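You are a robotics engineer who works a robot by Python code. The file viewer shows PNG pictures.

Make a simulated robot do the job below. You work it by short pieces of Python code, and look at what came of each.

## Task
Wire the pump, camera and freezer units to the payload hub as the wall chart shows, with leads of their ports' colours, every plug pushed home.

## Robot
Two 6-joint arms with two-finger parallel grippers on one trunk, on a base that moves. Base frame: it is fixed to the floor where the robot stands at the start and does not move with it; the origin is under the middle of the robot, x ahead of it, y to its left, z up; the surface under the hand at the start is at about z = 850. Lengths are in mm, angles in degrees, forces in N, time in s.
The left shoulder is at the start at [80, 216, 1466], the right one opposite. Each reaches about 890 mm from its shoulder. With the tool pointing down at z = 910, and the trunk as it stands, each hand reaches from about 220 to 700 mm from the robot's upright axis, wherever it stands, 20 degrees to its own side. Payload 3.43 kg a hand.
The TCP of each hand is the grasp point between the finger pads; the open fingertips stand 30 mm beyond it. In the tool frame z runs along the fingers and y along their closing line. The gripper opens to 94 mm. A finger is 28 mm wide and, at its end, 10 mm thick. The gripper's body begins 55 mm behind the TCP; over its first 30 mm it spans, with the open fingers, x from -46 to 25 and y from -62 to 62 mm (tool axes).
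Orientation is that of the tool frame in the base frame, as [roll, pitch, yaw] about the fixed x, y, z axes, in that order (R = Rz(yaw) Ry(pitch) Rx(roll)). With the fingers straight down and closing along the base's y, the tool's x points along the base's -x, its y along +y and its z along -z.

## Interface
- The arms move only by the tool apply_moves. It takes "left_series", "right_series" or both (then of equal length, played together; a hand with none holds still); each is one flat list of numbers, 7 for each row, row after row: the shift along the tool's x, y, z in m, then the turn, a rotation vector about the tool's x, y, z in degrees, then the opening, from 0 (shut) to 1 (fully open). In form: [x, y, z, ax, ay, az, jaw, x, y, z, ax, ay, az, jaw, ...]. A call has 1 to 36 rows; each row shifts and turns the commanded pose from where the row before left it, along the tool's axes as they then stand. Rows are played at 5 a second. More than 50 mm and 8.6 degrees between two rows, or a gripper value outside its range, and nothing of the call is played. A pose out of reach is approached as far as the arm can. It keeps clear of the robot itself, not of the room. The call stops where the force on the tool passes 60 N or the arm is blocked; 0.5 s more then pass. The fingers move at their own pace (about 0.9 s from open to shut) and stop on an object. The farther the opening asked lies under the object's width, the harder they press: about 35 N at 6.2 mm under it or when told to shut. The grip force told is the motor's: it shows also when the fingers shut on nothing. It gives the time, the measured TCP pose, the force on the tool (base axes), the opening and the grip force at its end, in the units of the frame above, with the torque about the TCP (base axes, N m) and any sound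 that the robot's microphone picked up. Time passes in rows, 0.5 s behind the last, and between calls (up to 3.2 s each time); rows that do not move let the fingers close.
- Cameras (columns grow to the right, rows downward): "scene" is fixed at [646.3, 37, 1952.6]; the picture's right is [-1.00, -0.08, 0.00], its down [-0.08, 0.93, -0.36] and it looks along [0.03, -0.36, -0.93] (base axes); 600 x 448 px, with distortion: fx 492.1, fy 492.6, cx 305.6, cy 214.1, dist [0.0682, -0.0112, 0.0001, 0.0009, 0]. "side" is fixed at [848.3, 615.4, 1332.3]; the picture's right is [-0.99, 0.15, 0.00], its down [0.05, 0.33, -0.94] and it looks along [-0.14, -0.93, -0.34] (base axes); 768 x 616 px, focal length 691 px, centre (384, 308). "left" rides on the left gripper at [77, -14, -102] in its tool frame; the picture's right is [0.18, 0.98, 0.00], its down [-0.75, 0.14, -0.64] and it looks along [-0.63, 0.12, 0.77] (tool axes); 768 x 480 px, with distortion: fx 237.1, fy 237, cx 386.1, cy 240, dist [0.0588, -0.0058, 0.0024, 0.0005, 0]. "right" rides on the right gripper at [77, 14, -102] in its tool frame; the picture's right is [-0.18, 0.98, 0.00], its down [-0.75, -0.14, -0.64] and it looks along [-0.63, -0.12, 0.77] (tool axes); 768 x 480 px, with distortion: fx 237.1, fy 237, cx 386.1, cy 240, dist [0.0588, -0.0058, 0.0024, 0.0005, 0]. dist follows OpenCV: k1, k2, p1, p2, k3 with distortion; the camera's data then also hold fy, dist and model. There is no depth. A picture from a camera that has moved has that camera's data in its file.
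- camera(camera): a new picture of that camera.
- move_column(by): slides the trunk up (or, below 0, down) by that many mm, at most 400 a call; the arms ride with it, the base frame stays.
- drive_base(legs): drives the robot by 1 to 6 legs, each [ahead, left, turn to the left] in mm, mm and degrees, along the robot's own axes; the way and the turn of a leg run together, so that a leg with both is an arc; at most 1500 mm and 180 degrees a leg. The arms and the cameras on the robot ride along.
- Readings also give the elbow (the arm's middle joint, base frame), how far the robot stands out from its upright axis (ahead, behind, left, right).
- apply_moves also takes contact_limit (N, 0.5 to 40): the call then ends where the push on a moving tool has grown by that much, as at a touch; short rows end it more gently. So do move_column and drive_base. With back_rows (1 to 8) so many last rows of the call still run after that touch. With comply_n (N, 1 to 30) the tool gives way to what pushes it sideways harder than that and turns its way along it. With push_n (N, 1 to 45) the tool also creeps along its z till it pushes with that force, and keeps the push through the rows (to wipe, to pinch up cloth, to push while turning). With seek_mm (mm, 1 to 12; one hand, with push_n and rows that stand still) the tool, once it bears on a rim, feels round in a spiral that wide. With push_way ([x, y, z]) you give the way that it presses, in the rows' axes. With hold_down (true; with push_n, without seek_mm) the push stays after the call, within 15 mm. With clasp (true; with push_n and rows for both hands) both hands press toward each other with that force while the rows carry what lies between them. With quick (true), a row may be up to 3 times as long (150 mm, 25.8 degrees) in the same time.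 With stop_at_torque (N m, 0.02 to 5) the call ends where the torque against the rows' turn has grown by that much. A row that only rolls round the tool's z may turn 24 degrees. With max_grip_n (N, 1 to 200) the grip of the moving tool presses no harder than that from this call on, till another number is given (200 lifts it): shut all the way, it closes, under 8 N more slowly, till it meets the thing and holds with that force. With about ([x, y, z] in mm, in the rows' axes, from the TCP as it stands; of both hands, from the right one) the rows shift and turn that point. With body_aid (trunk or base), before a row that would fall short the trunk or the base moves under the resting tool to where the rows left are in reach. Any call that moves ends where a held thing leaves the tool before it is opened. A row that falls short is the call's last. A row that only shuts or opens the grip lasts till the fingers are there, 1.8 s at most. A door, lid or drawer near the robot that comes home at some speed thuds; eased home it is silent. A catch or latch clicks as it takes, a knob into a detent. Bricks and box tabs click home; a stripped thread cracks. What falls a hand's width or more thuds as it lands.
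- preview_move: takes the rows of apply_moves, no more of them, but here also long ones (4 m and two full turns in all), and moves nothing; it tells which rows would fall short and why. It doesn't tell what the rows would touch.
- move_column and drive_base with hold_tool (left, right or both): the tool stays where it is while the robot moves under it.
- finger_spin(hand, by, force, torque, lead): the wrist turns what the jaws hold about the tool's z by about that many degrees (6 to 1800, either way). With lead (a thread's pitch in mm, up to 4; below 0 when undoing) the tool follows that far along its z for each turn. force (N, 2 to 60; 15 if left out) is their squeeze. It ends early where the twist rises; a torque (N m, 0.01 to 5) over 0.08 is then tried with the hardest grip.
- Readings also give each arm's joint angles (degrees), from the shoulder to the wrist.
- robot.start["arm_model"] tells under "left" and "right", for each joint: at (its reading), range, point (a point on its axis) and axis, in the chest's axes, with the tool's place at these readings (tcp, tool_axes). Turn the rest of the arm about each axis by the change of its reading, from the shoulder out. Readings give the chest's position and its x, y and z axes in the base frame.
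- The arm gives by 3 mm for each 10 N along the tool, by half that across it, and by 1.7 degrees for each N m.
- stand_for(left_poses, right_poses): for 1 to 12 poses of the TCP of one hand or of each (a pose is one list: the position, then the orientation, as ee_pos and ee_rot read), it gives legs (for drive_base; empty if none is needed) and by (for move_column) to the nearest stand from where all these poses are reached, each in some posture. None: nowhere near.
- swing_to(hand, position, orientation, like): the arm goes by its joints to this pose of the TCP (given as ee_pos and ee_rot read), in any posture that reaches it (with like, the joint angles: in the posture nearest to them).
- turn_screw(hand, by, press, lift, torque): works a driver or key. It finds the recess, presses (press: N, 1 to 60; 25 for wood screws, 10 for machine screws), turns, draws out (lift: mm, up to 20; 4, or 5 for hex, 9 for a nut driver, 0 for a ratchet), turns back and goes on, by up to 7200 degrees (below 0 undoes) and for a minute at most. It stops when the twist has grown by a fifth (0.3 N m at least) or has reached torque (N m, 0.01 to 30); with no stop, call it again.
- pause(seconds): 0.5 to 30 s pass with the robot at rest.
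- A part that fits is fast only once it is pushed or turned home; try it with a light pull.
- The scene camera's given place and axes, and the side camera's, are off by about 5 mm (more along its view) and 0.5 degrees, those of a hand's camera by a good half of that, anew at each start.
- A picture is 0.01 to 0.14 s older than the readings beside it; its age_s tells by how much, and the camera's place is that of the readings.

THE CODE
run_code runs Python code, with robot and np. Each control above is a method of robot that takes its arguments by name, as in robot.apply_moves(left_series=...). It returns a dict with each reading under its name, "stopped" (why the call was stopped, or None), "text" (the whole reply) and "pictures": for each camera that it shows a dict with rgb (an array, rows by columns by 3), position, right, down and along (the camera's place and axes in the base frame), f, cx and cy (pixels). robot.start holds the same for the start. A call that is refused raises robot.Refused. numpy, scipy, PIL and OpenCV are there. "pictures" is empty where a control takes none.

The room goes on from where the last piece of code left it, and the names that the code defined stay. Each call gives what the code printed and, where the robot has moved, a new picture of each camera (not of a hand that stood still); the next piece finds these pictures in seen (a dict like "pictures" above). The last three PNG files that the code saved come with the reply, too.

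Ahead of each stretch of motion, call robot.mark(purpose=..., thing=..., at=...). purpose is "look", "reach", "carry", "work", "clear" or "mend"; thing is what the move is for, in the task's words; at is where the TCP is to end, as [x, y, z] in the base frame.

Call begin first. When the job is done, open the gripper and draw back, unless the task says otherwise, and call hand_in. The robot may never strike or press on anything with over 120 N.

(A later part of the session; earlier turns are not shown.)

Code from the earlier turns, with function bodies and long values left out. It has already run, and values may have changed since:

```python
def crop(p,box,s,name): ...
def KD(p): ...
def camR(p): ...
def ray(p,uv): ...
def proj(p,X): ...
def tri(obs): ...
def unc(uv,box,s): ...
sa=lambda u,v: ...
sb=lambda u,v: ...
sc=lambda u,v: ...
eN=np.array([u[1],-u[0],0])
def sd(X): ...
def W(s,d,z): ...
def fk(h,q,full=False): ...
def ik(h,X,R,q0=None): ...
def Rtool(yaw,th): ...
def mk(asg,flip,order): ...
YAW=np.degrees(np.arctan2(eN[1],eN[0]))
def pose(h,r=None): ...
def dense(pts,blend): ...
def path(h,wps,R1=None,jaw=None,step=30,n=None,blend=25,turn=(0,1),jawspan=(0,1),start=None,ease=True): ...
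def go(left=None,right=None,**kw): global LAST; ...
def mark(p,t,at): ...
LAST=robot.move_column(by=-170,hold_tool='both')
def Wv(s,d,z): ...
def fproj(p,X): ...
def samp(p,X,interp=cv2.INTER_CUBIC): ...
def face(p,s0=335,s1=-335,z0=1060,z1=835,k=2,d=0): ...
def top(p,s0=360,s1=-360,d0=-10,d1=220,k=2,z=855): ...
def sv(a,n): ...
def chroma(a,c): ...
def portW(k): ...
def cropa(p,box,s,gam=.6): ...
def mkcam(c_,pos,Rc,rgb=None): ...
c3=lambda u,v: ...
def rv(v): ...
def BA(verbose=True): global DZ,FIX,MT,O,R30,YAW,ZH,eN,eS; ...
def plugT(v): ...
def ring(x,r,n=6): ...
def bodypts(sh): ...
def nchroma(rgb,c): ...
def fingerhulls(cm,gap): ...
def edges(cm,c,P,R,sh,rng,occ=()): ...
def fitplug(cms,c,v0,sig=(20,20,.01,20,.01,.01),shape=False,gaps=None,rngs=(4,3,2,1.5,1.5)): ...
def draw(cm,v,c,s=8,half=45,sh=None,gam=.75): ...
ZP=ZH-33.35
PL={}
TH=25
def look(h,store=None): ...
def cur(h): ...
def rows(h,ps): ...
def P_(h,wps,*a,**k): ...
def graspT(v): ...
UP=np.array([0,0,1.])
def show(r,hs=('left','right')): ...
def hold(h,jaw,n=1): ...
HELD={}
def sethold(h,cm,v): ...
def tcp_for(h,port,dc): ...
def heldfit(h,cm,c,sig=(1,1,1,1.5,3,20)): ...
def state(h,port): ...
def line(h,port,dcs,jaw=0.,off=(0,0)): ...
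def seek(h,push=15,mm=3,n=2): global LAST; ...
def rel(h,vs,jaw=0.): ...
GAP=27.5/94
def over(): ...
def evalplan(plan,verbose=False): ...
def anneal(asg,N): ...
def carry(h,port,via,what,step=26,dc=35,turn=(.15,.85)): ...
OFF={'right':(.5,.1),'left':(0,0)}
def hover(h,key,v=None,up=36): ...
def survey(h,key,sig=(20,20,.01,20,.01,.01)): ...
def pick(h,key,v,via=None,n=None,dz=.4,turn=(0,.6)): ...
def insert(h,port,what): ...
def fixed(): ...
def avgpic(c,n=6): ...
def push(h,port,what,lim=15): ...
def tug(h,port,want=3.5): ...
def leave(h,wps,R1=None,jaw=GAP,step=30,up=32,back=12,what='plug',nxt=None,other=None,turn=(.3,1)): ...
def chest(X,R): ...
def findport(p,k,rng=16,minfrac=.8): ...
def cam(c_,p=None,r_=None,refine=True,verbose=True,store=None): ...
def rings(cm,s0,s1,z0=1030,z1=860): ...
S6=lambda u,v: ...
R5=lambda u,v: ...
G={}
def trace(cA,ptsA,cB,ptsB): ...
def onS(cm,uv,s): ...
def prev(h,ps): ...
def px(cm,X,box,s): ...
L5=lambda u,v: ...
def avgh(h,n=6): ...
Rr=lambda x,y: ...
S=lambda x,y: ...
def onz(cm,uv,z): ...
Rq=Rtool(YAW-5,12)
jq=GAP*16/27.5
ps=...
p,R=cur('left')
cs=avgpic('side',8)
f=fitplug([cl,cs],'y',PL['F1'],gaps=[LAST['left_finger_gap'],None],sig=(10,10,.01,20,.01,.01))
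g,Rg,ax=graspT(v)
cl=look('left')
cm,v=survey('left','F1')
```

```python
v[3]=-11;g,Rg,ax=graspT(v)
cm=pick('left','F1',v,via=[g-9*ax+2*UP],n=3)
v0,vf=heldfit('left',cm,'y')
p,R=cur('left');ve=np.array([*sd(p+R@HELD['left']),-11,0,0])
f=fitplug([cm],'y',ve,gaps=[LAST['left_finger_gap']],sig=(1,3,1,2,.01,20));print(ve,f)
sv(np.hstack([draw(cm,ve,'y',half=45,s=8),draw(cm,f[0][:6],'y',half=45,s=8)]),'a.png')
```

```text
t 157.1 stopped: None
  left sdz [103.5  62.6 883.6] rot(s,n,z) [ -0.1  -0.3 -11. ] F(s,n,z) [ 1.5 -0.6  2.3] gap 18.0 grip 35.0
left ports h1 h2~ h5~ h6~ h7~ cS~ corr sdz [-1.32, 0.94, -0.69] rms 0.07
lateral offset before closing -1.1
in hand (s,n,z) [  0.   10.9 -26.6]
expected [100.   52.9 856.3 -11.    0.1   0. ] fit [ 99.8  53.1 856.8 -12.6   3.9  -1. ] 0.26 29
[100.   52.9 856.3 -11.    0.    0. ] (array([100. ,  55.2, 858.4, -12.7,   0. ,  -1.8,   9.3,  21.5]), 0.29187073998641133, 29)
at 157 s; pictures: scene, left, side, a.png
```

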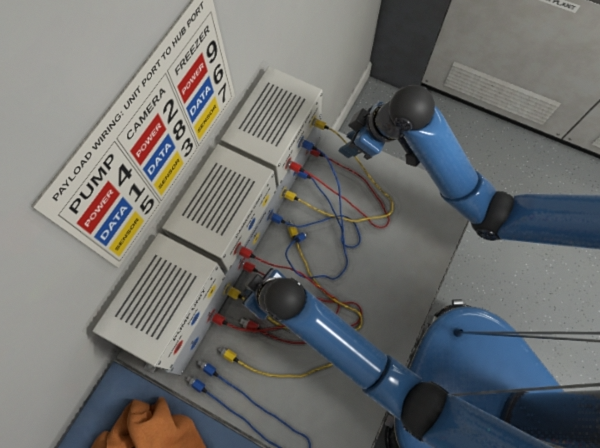

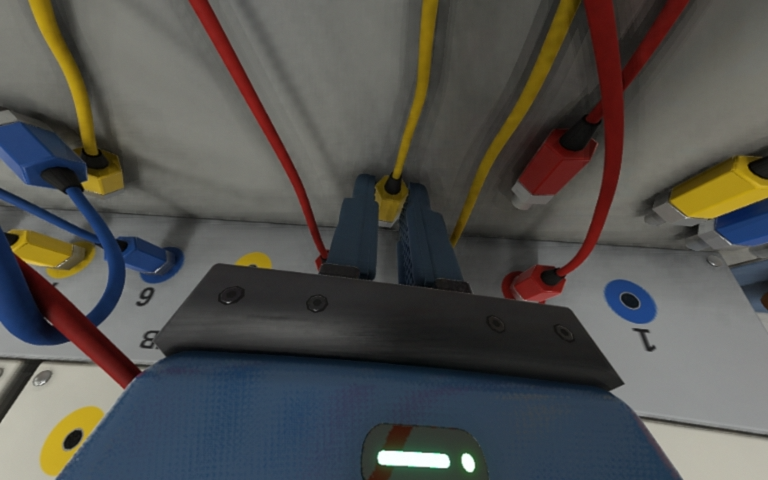

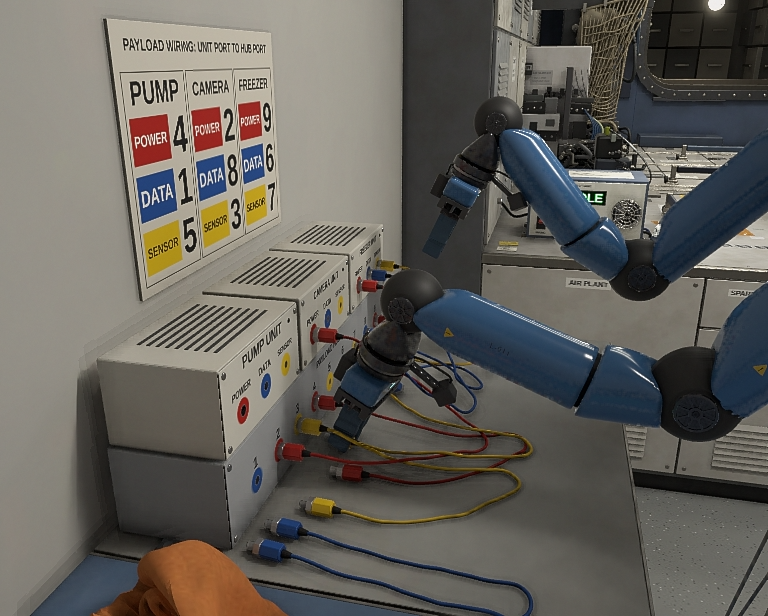

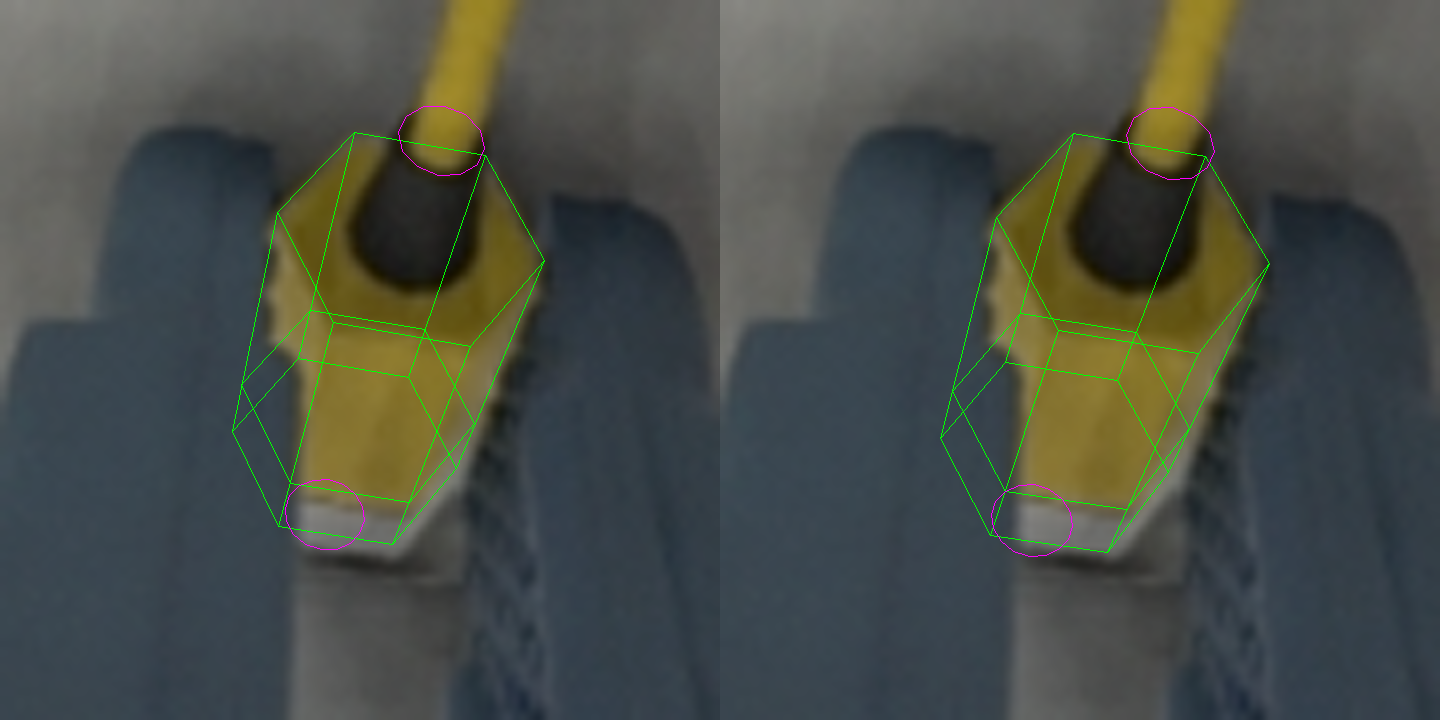

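```python
cm,v0,v=carry('left','pS',[W(105,80,915),W(122,88,985),W(156,68,1014)],'yellow lead plug to pump sensor port')
cs=avgpic('side',8);sv(cropa(cs,(220,270,560,530),4,.7),'b.png');sv(over(),'c.png')
```

```text
t 159.3 stopped: None
  left sdz [ 159.6   45.8 1013.8] rot(s,n,z) [-0.1  0.3 -0.2] F(s,n,z) [ 0.3 -0.1  0.3] gap 18.0 grip 35.2
left ports h1 h2~ h3~ h4~ h5 h6~ pP pD~ cP~ cD corr sdz [-1.32, 0.76, -0.48] rms 0.08
expected [158.4  35.6 986.7  -0.1   0.    0. ] fit [158.1  35.6 987.2  -3.5   3.2  -2.6] 0.23 32
port [160.    0.  987.7]
at 159 s; pictures: scene, left, side, a.png, b.png, c.png
```

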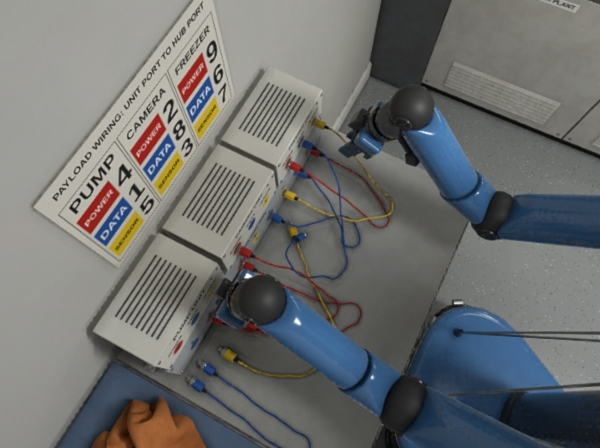

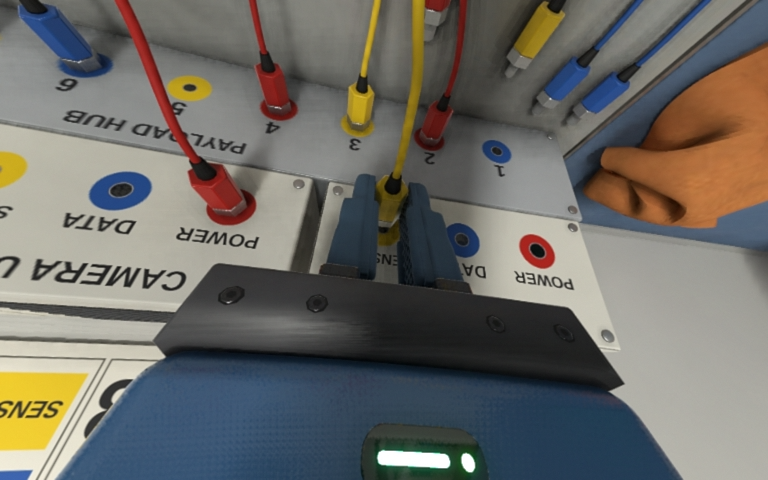

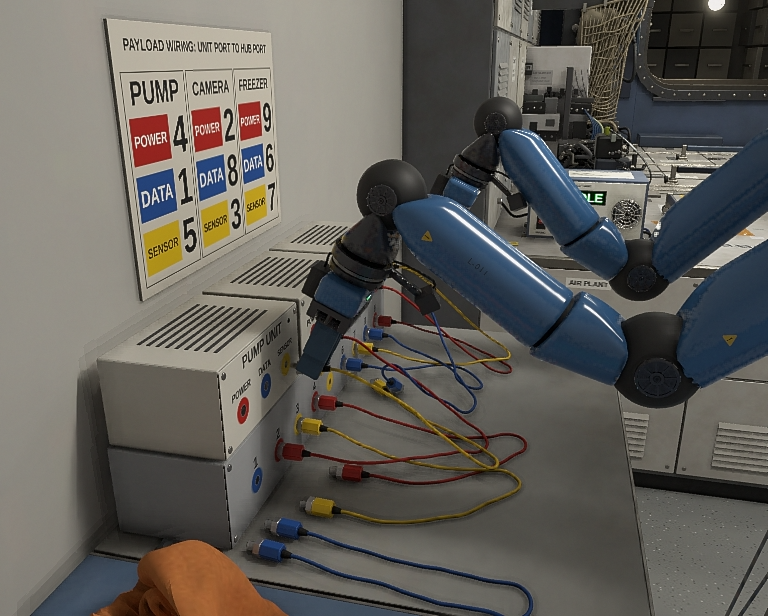

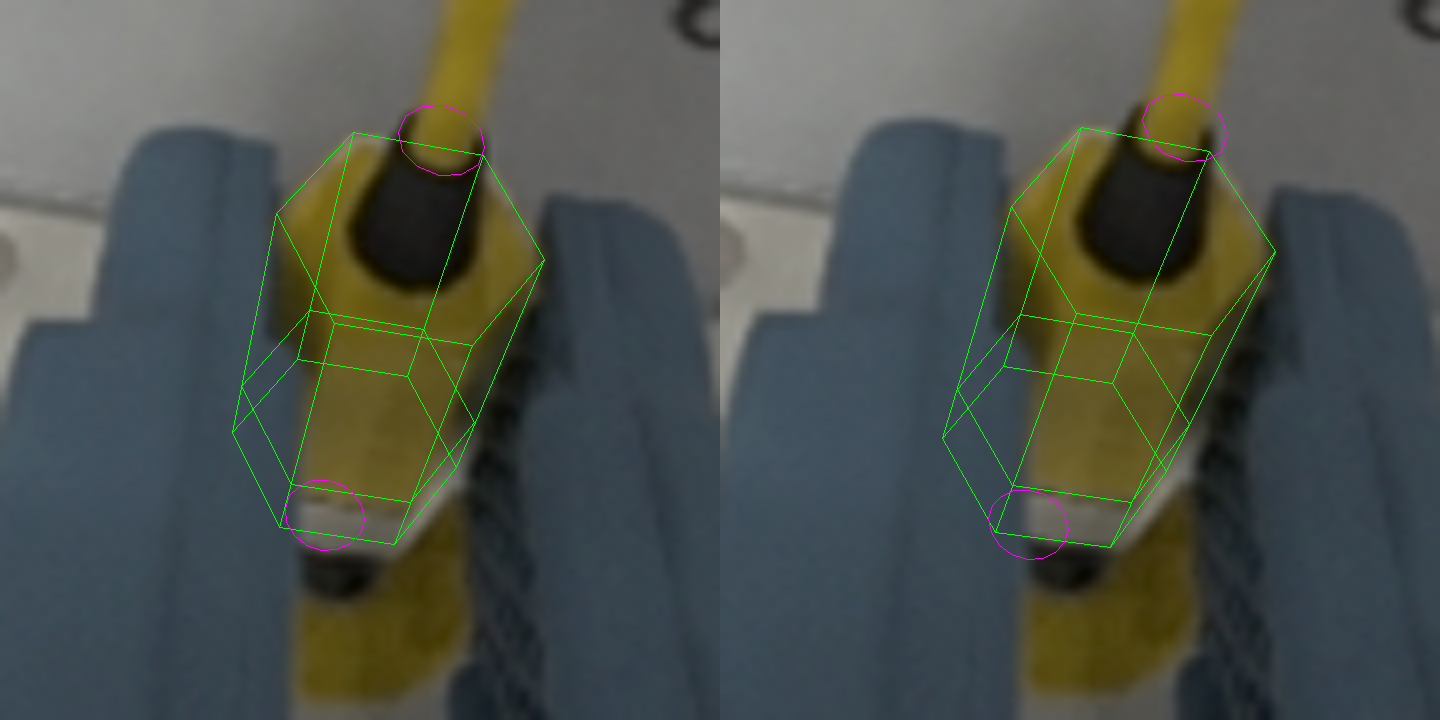

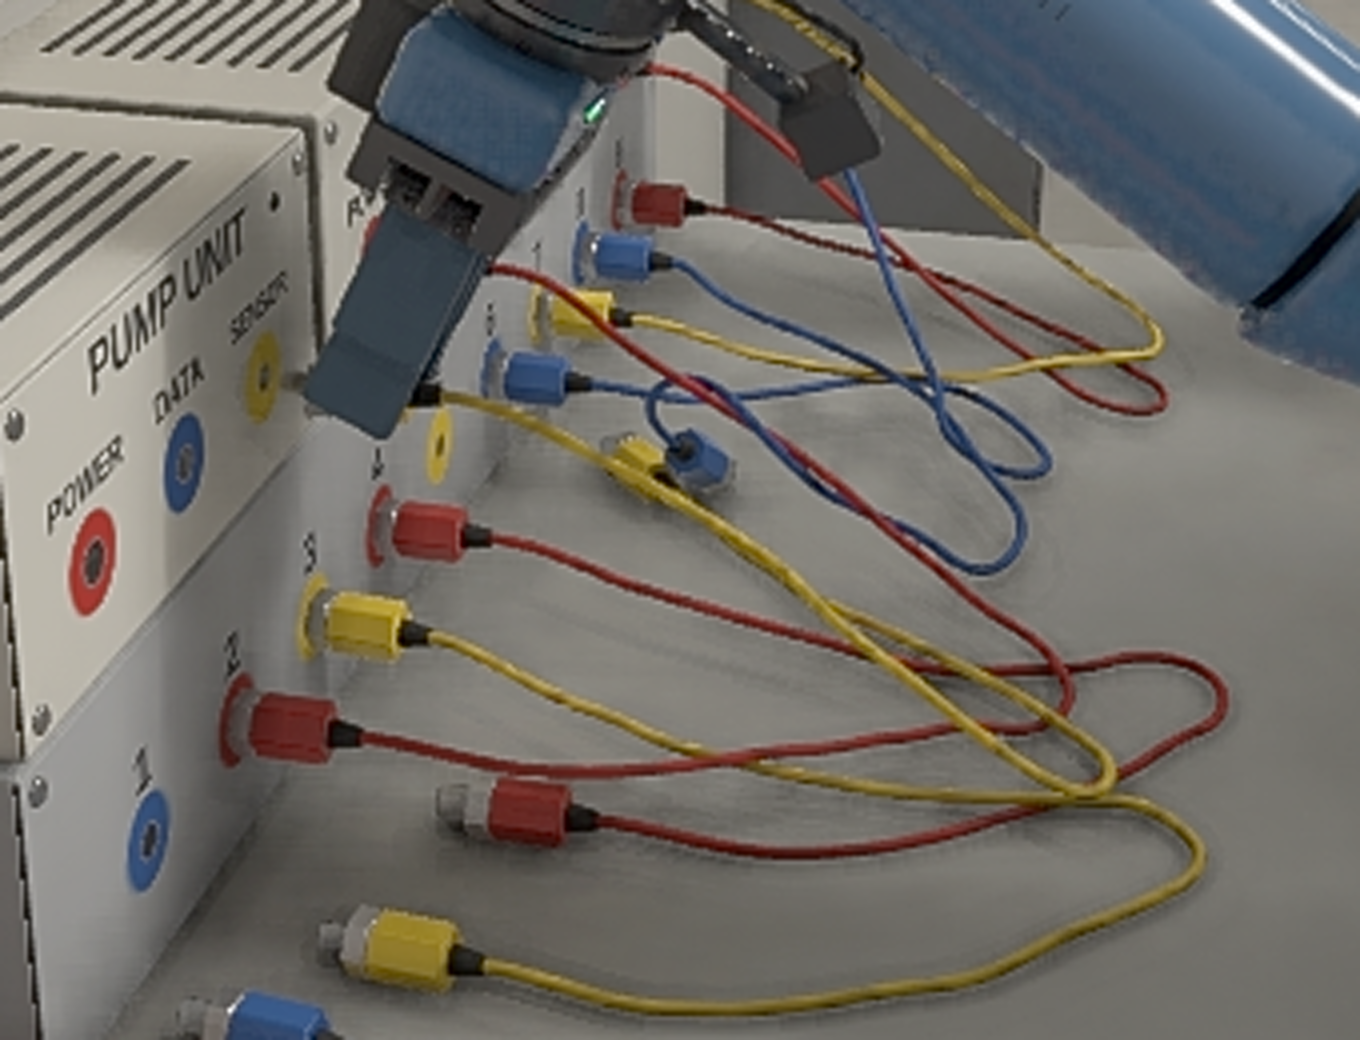

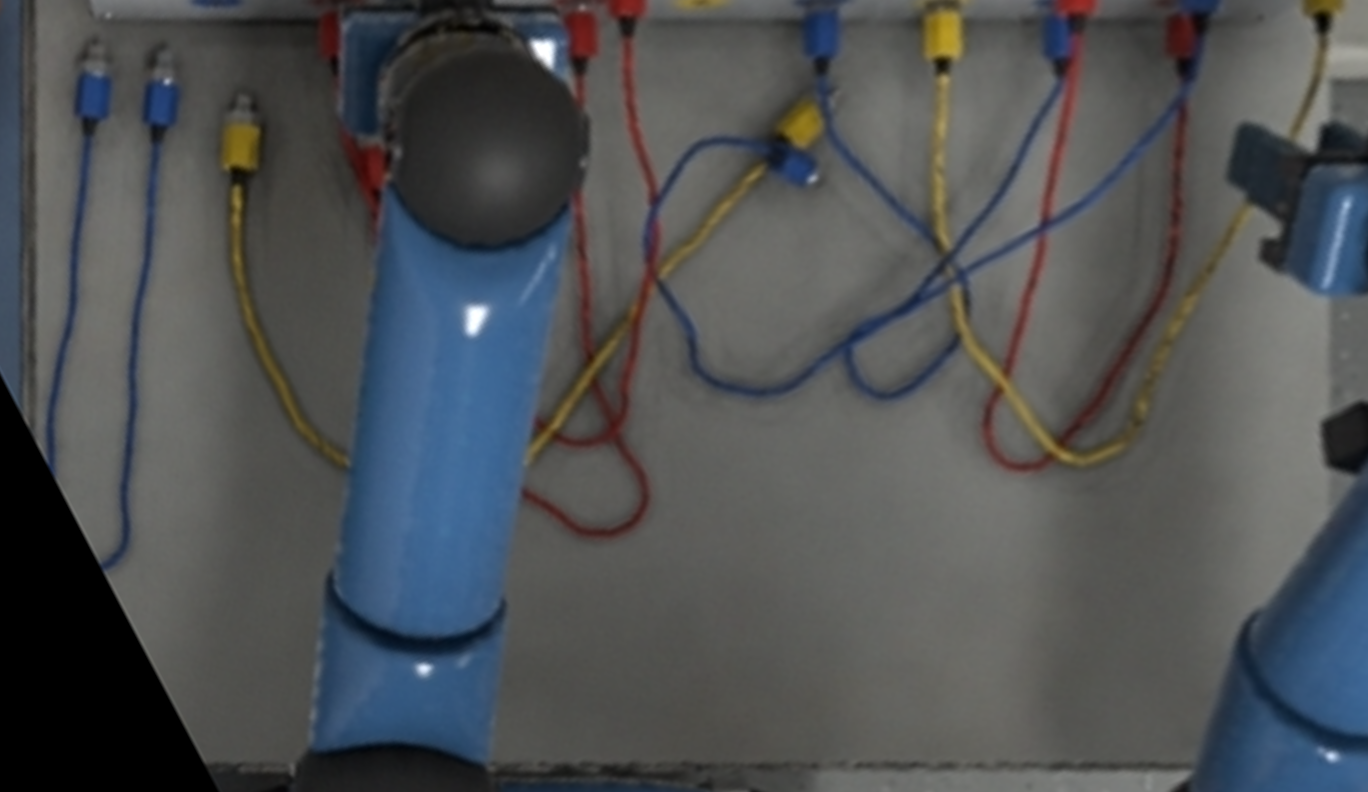

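```python
print(OFF);ok=insert('left','pS','yellow lead plug into pump sensor port');print(ok)
```

```text
{'right': (0.35, 0.05), 'left': (0, 0)}
t 161.6 stopped: stopped in row 9 (left hand): the force on the tool changed by as much as was asked; the commanded pose now lies on the row's line, as far along as the tool got
  left sdz [ 160.3   29.1 1015.1] rot(s,n,z) [ 0.4  0.  -0.1] F(s,n,z) [-0.1 -4.9  1.6] gap 18.0 grip 34.8
   ['heard: snap', "stopped in row 9 (left hand): the force on the tool changed by as much as was asked; the commanded pose now lies on the row's line, as far along as the tool got"]
left ports h1 h2~ h3~ h4~ h5 h6~ pP pD cP~ cD corr sdz [-0.46, 1.36, -0.29] rms 0.08
plug centre rel. port (s,d,z) [-0.2 19.8  0.4]
t 162.5 stopped: None
  left sdz [ 160.2   29.5 1014.6] rot(s,n,z) [-0.4 -0.1  0.1] F(s,n,z) [2.3 4.2 0.1] gap 18.0 grip 34.6
left ports h1 h2~ h3~ h4~ h5 h6~ pP pD cP~ cD corr sdz [-0.48, 1.37, -0.34] rms 0.05
plug centre rel. port (s,d,z) [-0.3 19.8  0. ]
pull 4.2 N, moved 0.4 mm HOLDS
True
at 163 s; pictures: scene, left, side, a.png
```

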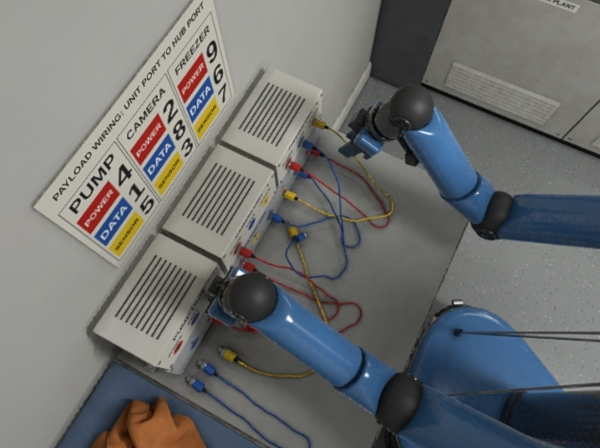

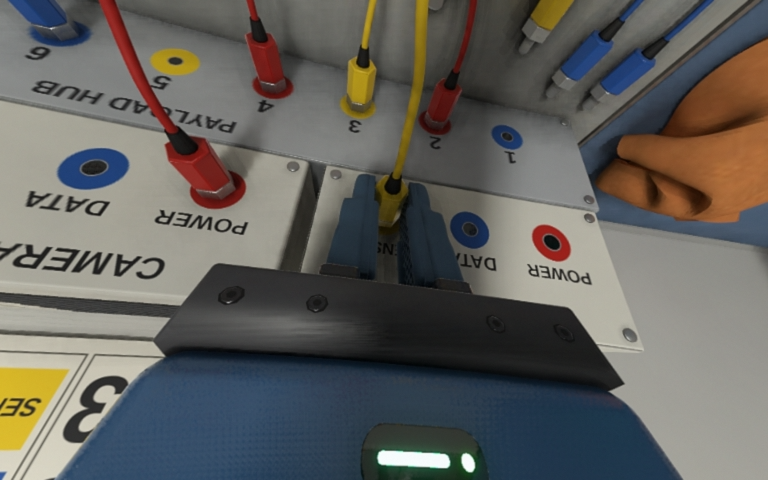

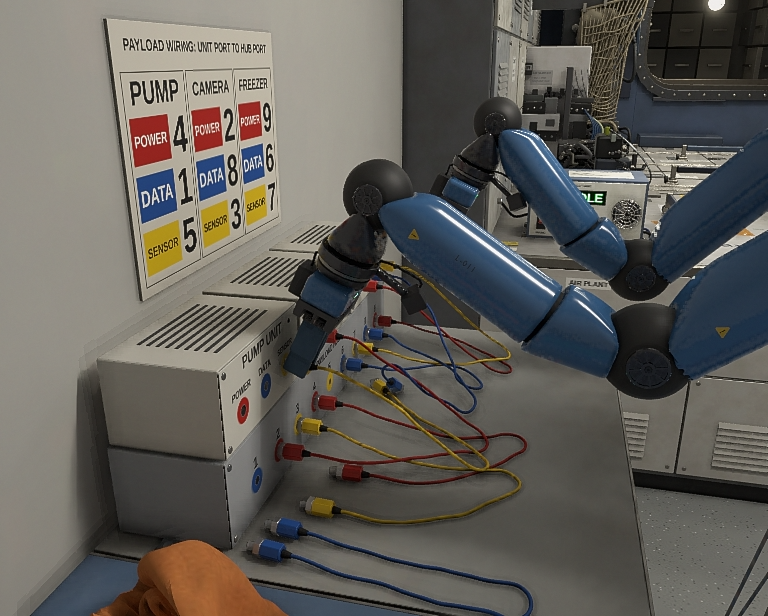

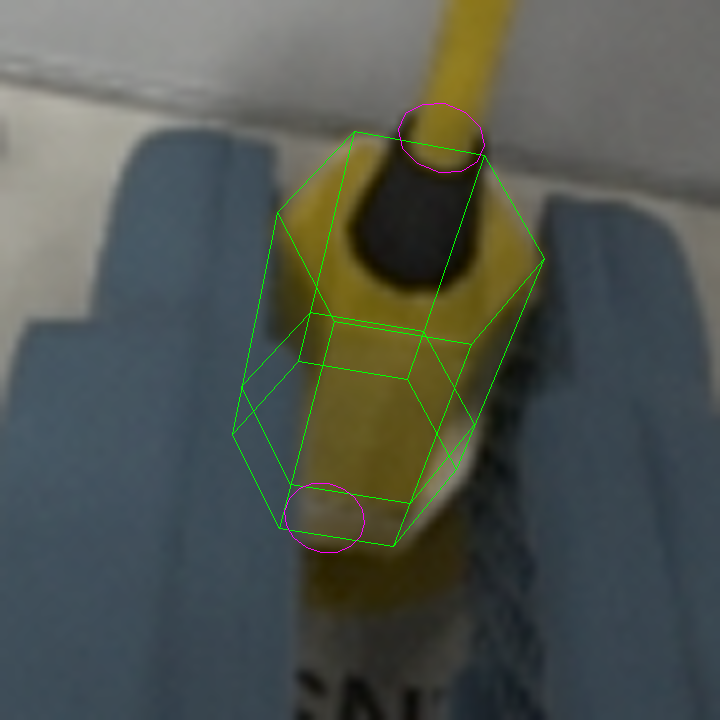

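```python
cr=avgh('right');cs=avgpic('side',12);csc=avgpic('scene',12)
print(G)
f=fitplug([cr,cs,csc],'b',[-54,86.7,869.5,-105,-41,44],sig=(10,10,10,20,20,30));print('G1',f);vG=f[0][:6]
f=fitplug([cr,csc],'y',[-63,58,ZP,-46,0,0],sig=(10,10,.01,20,.01,.01),rngs=(6,4,3,2,1.5));print('F2',f);vF2=f[0][:6]
sv(np.hstack([draw(cr,vG,'b',half=40,s=8),draw(cs,vG,'b',half=20,s=16),draw(csc,vG,'b',half=20,s=16)]),'a.png')
sv(np.hstack([draw(cr,vF2,'y',half=40,s=8),draw(cs,vF2,'y',half=20,s=16),draw(csc,vF2,'y',half=20,s=16)]),'b.png')
sv(cropa(cr,(368,0,768,260),3.5,.7),'c.png')
```

```text
right ports h3~ h4~ h5 h6~ h7~ h8~ h9~ cP~ cD cS fP~ corr sdz [0.65, 0.26, 0.02] rms 0.08
{'F1': array([-49.2,  21.4, 863.8, -49.9, -25.5,   1.2]), 'F2': array([-83.4,  60.3, 856.7, -45.8,  -5. ,  -9.7]), 'G1': array([-54.6,  86.7, 869.5, -98. , -40.7,  44.1])}
G1 (array([ -54.2,   83.5,  868.6, -105.5,  -42. ,   30.1,    9.3,   21.5]), 0.41723666831530687, 108)
F2 (array([-63.8,  60.4, 856.3, -43.7,  -0. ,  -0. ,   9.3,  21.5]), 0.5072818724888831, 69)
at 163 s; pictures: a.png, b.png, c.png
```

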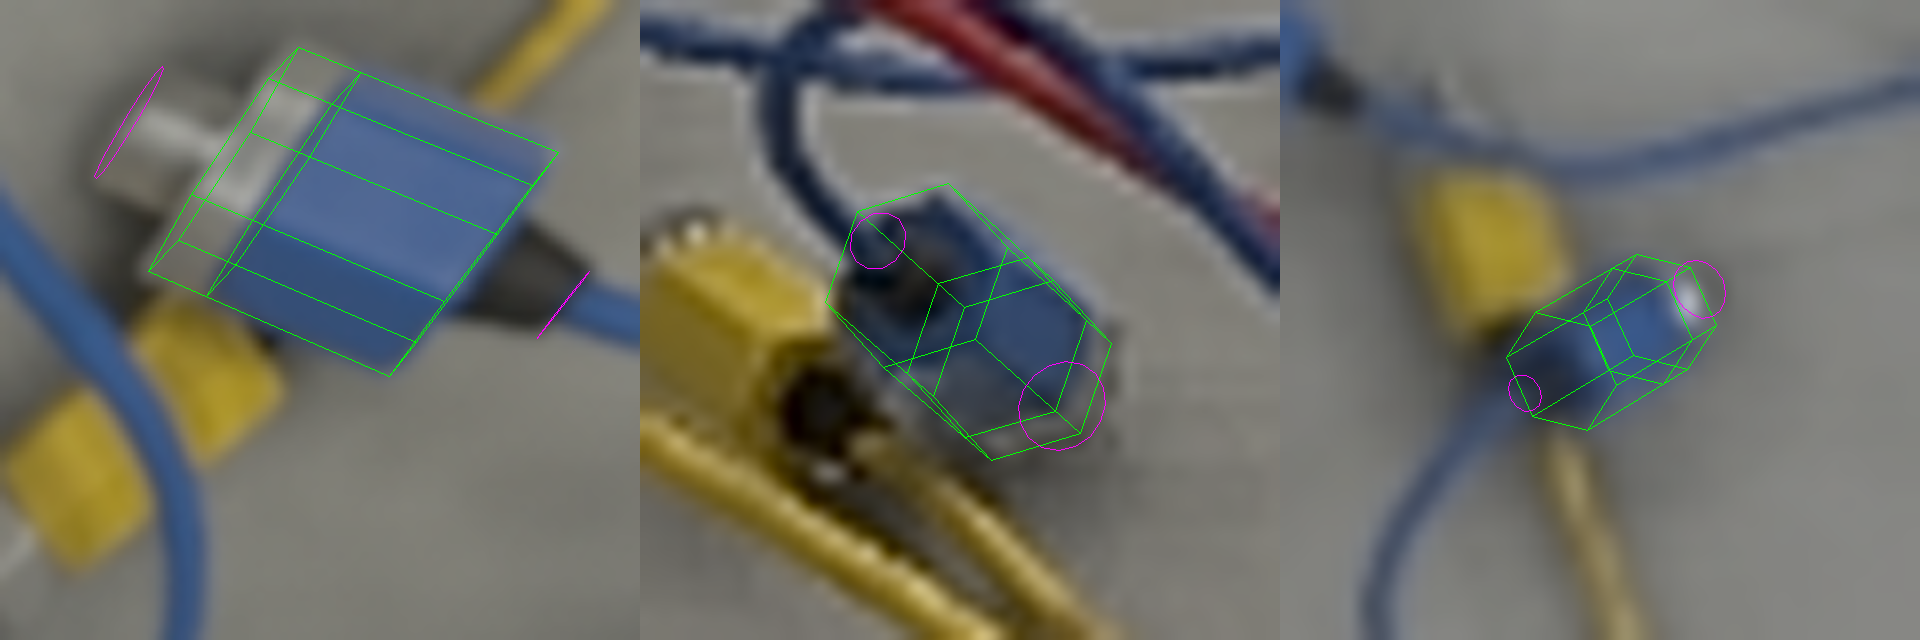

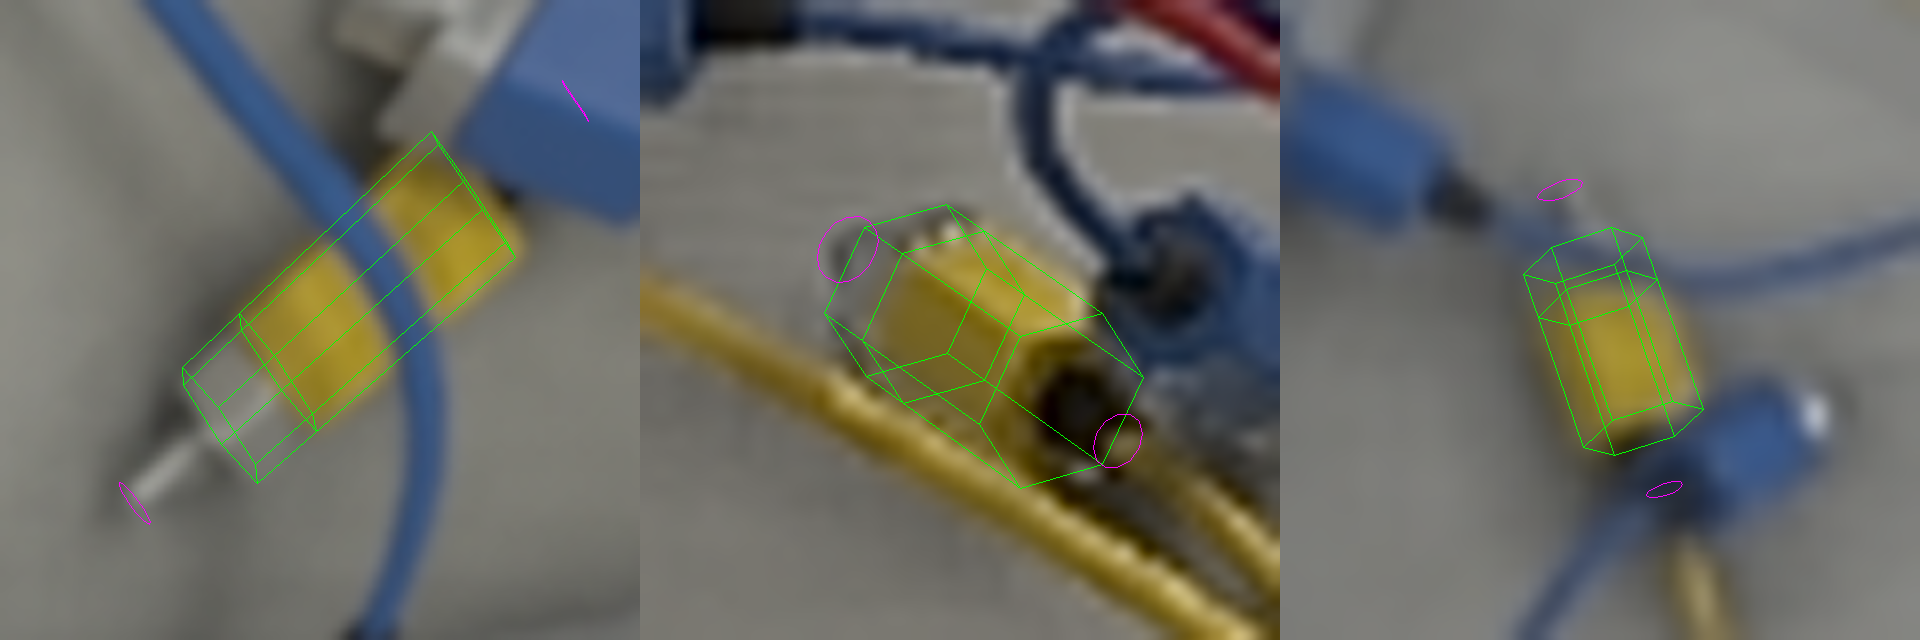

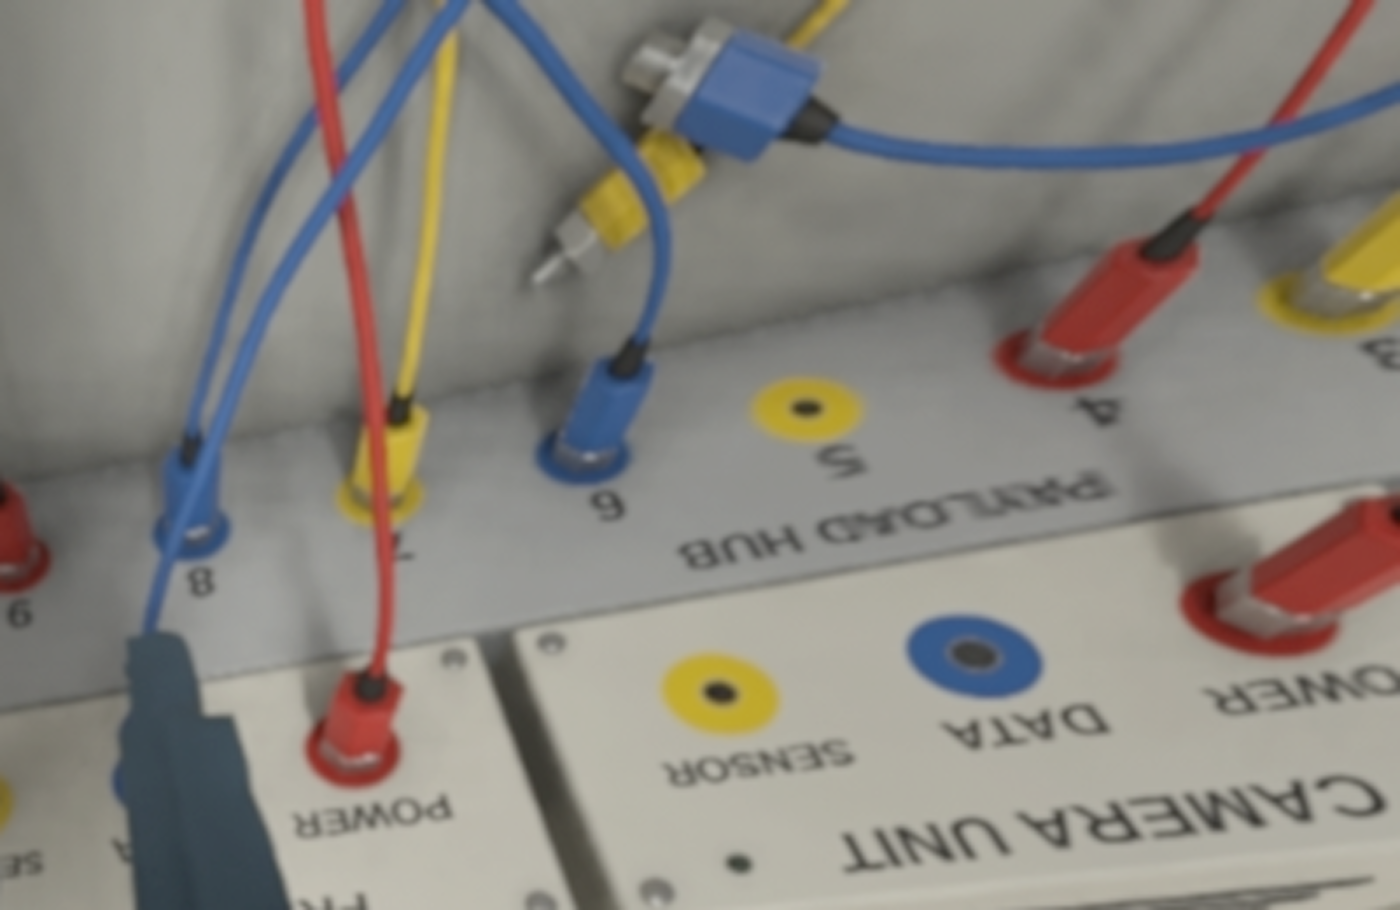

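```python
def graspG(v,fw=10.5,dn=26.5):
    P,Rp=plugT([*v[:5],0]);ax=Rp[:,0];up=Rp[:,2]
    return P-fw*ax+dn*up,Rtool(YAW+v[3],TH+v[4]),ax
g,Rg,ax=graspG(vG);hp=g-30*ax+14*UP;print(sd(g),sd(hp))
cr=look('right')
psR=P_('right',[W(-150,95,1045),W(-60,85,1015),W(-40,79,965),hp],Rg,GAP,step=26,turn=(.05,.85))
q=LAST['right_joint angles']
for p,R,j in psR:
    q,e=ik('right',*chest(p,R),q);print(sd(p),q.round(0),round(e,1),'cam',sd(p+R@np.array([77,14,-102])).round(0))
prev('right',psR)
cl=look('left');f=fitplug([cl,cs,csc],'y',[246.8,72.6,ZP,-4,0,0],sig=(10,10,.01,20,.01,30));print(f);vB=f[0][:6]
sv(np.hstack([draw(cl,vB,'y',half=40,s=8),draw(cs,vB,'y',half=32,s=10)]),'a.png')
```

```text
[-63.8  86.2 895.3] [-42.3  80.2 929.4]
right ports h3~ h4~ h5 h6~ h7~ h8~ h9~ cP~ cD cS fP~ corr sdz [0.67, 0.21, 0.02] rms 0.09
[-231.1  117.9 1057.3] [   0.   36.    0.  104.    0. -115.   -0.] 0.0 cam [-217.  231. 1117.]
[-224.1  115.9 1056.3] [  -1.   36.    0.  104.   -0. -115.    0.] 0.0 cam [-210.  229. 1116.]
[-216.2  113.7 1055.1] [  -2.   37.    0.  102.   -1. -115.    5.] 0.0 cam [-197.  224. 1117.]
[-207.2  111.1 1053.7] [  -3.   37.    0.  101.   -2. -115.   10.] 1.7 cam [-181.  219. 1119.]
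[-197.4  108.4 1052.2] [  -4.   38.    0.   99.   -2. -115.   16.] 3.6 cam [-165.  212. 1121.]
[-186.9  105.4 1050.6] [  -5.   39.    0.   97.   -2. -115.   23.] 5.4 cam [-148.  204. 1123.]
[-175.7  102.3 1048.9] [  -6.   40.    0.   94.   -2. -115.   29.] 7.0 cam [-130.  195. 1126.]
[-164.    99.1 1046.9] [  -7.   41.    0.   92.   -2. -115.   37.] 8.3 cam [-113.  185. 1128.]
[-151.8   96.4 1044.4] [  -8.   43.    0.   89.   -1. -115.   44.] 9.0 cam [ -96.  174. 1130.]
[-139.3   94.1 1041.1] [  -9.   44.    0.   86.   -1. -115.   52.] 9.2 cam [ -79.  163. 1131.]
[-126.5   92.4 1037.2] [ -10.   45.    0.   84.    1. -115.   60.] 8.5 cam [ -63.  151. 1132.]
[-113.7   91.  1032.9] [ -10.   46.    0.   81.    2. -115.   68.] 7.1 cam [ -49.  140. 1132.]
[-100.9   89.5 1028.6] [ -11.   47.    0.   79.    4. -115.   76.] 4.6 cam [ -35.  128. 1132.]
[ -88.1   88.1 1024.4] [ -12.   48.    0.   77.    5. -115.   84.] 1.2 cam [ -23.  116. 1132.]
[ -75.7   86.7 1019.6] [ -12.   48.    0.   74.    7. -114.   91.] 0.0 cam [ -13.  104. 1130.]
[ -64.8   85.2 1012.3] [ -13.   48.    0.   72.    9. -113.   99.] 0.0 cam [  -5.   93. 1126.]
[ -56.5   83.7 1002.8] [ -13.   48.    0.   70.   11. -111.  106.] 0.0 cam [  -1.   82. 1119.]
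[-50.8  82.2 992. ] [ -13.   48.    0.   69.   12. -109.  112.] 0.0 cam [  -0.   72. 1110.]
[-46.7  81.  981.1] [ -13.   48.    0.   67.   14. -107.  117.] 0.0 cam [  -2.   63. 1100.]
[-43.5  80.1 970.5] [ -12.   47.    0.   66.   15. -105.  123.] 0.0 cam [  -5.   55. 1091.]
[-41.7  79.6 960.5] [ -13.   47.    0.   65.   15. -103.  123.] 0.0 cam [  -3.   54. 1081.]
[-41.   79.5 951.1] [ -13.   46.    0.   64.   15. -102.  122.] 0.0 cam [  -3.   54. 1071.]
[-41.5  79.8 942.7] [ -13.   46.    0.   63.   15. -101.  122.] 0.0 cam [  -3.   55. 1063.]
[-41.9  80.  935.5] [ -13.   45.    0.   63.   15. -100.  122.] 0.0 cam [  -3.   55. 1056.]
[-42.3  80.2 929.4] [-12.  45.   0.  62.  15. -99. 121.] 0.0 cam [  -4.   55. 1049.]
right hand would fall short: row 6, 8, 10, 12, 14 (row 6: joint 5 at its end (1 is at the shoulder); short by 11.0 mm and 6.0 degrees; another posture of the arm reaches the last pose; with body_aid the robot looks for a place from which the rows are in reach)
left ports h1 h2~ h3~ h4~ h5 h6~ pP pD cP~ cD corr sdz [-0.48, 1.36, -0.35] rms 0.06
(array([246.7,  72.1, 856.3,  -5.2,   0. ,  13.6,   9.3,  21.5]), 0.44224489656303906, 126)
at 163 s; pictures: scene, side, a.png
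```

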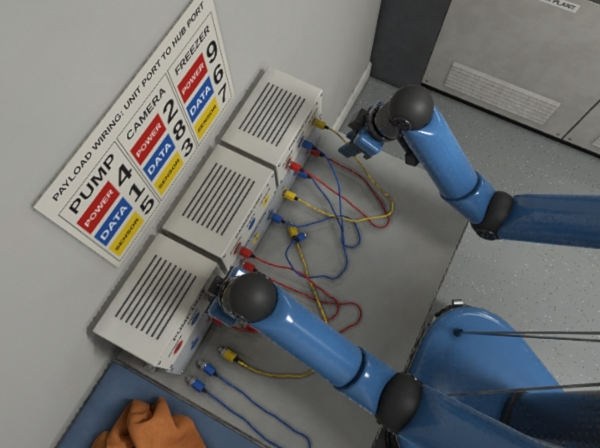

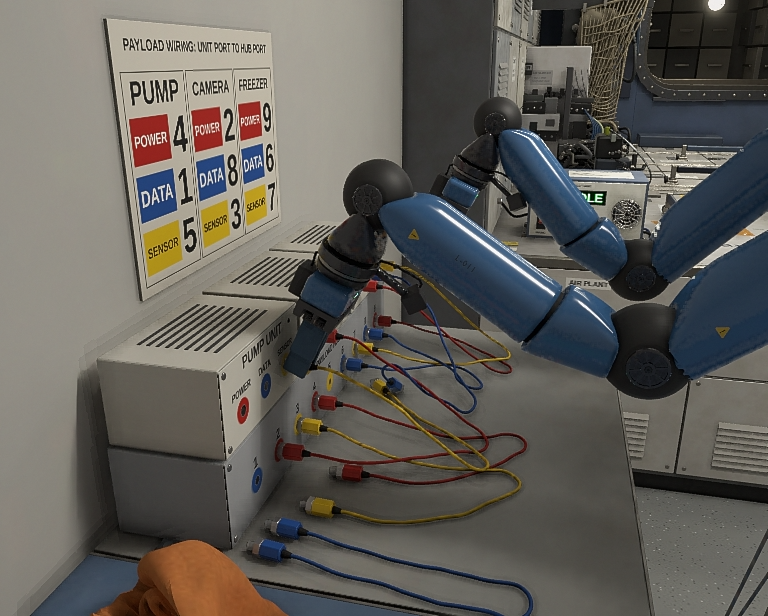

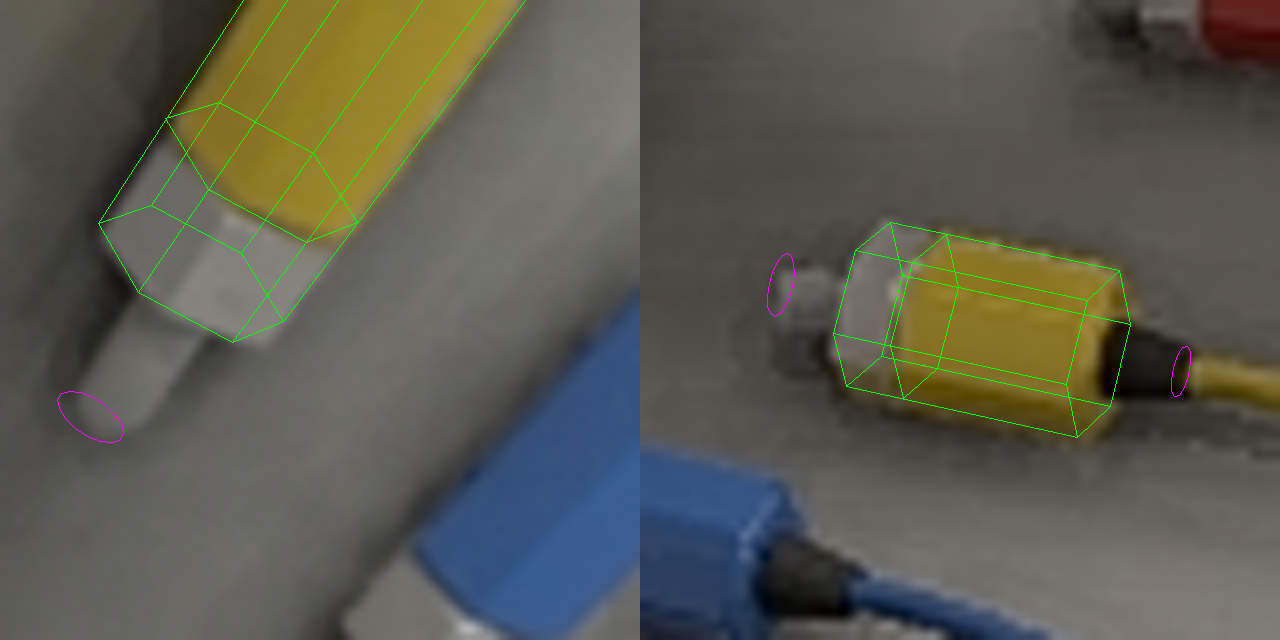

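```python
PL['B1']=np.array([246.7,72.1,ZP,-5.2,0,0]);hB,RB=hover('left','B1')
psR=P_('right',[W(-175,92,1030),W(-75,84,998),W(-42,79,962),hp],Rg,GAP,n=20,turn=(.08,.92))
t=robot.preview_move(right_series=rows('right',psR))['text'];print(t)
if 'every row' in t:
    p,R=cur('left');mark('clear','yellow lead plug in pump sensor port',p+32*UP-12*eN)
    go(left=[(p+1.5*eN,R,GAP)])
    p,R=cur('left');mark('reach','blue lead plug for camera data',hp)
    psL=P_('left',[p+32*UP-12*eN,W(240,85,1030),W(246,95,970),hB],RB,GAP,n=14,turn=(.3,1));psL+=[psL[-1]]*6
    go(left=psL,right=psR)
    cr=avgh('right');cs=avgpic('side',10)
    f=fitplug([cr,cs],'b',vG,sig=(10,10,10,20,20,30),gaps=[LAST['right_finger_gap'],None]);print('G1',vG,f);vG2=f[0][:6]
    sv(np.hstack([draw(cr,vG2,'b',half=45,s=8),draw(cs,vG2,'b',half=30,s=12)]),'a.png');sv(cropa(cs,(280,270,560,510),5,.7),'b.png')
```

```text
every row is in reach
t 163.6 stopped: None
  left sdz [ 158.8   31.2 1015.6] rot(s,n,z) [-0.  -0.5  0. ] F(s,n,z) [-0.2 -0.7 -0.3] gap 28.0 grip 0.0
t 168.7 stopped: None
  left sdz [249.2  88.  918.2] rot(s,n,z) [-0.1  0.3 -5. ] F(s,n,z) [0.6 0.3 0.3] gap 28.0 grip 0.0
  right sdz [-41.9  79.1 927. ] rot(s,n,z) [  29.5   38.2 -100.1] F(s,n,z) [ 0.1 -0.3 -0.2] gap 28.0 grip 0.0
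right ports h5 cS~ corr sdz [0.26, -1.23, 2.84] rms 0.02
G1 [ -54.2   83.5  868.6 -105.5  -42.    30.1] (array([ -53.1,   83.3,  874.1, -111.9,  -48.8,   20.7,    9.3,   21.5]), 0.6362165664827348, 63)
at 169 s; pictures: scene, right, left, side, a.png, b.png
```

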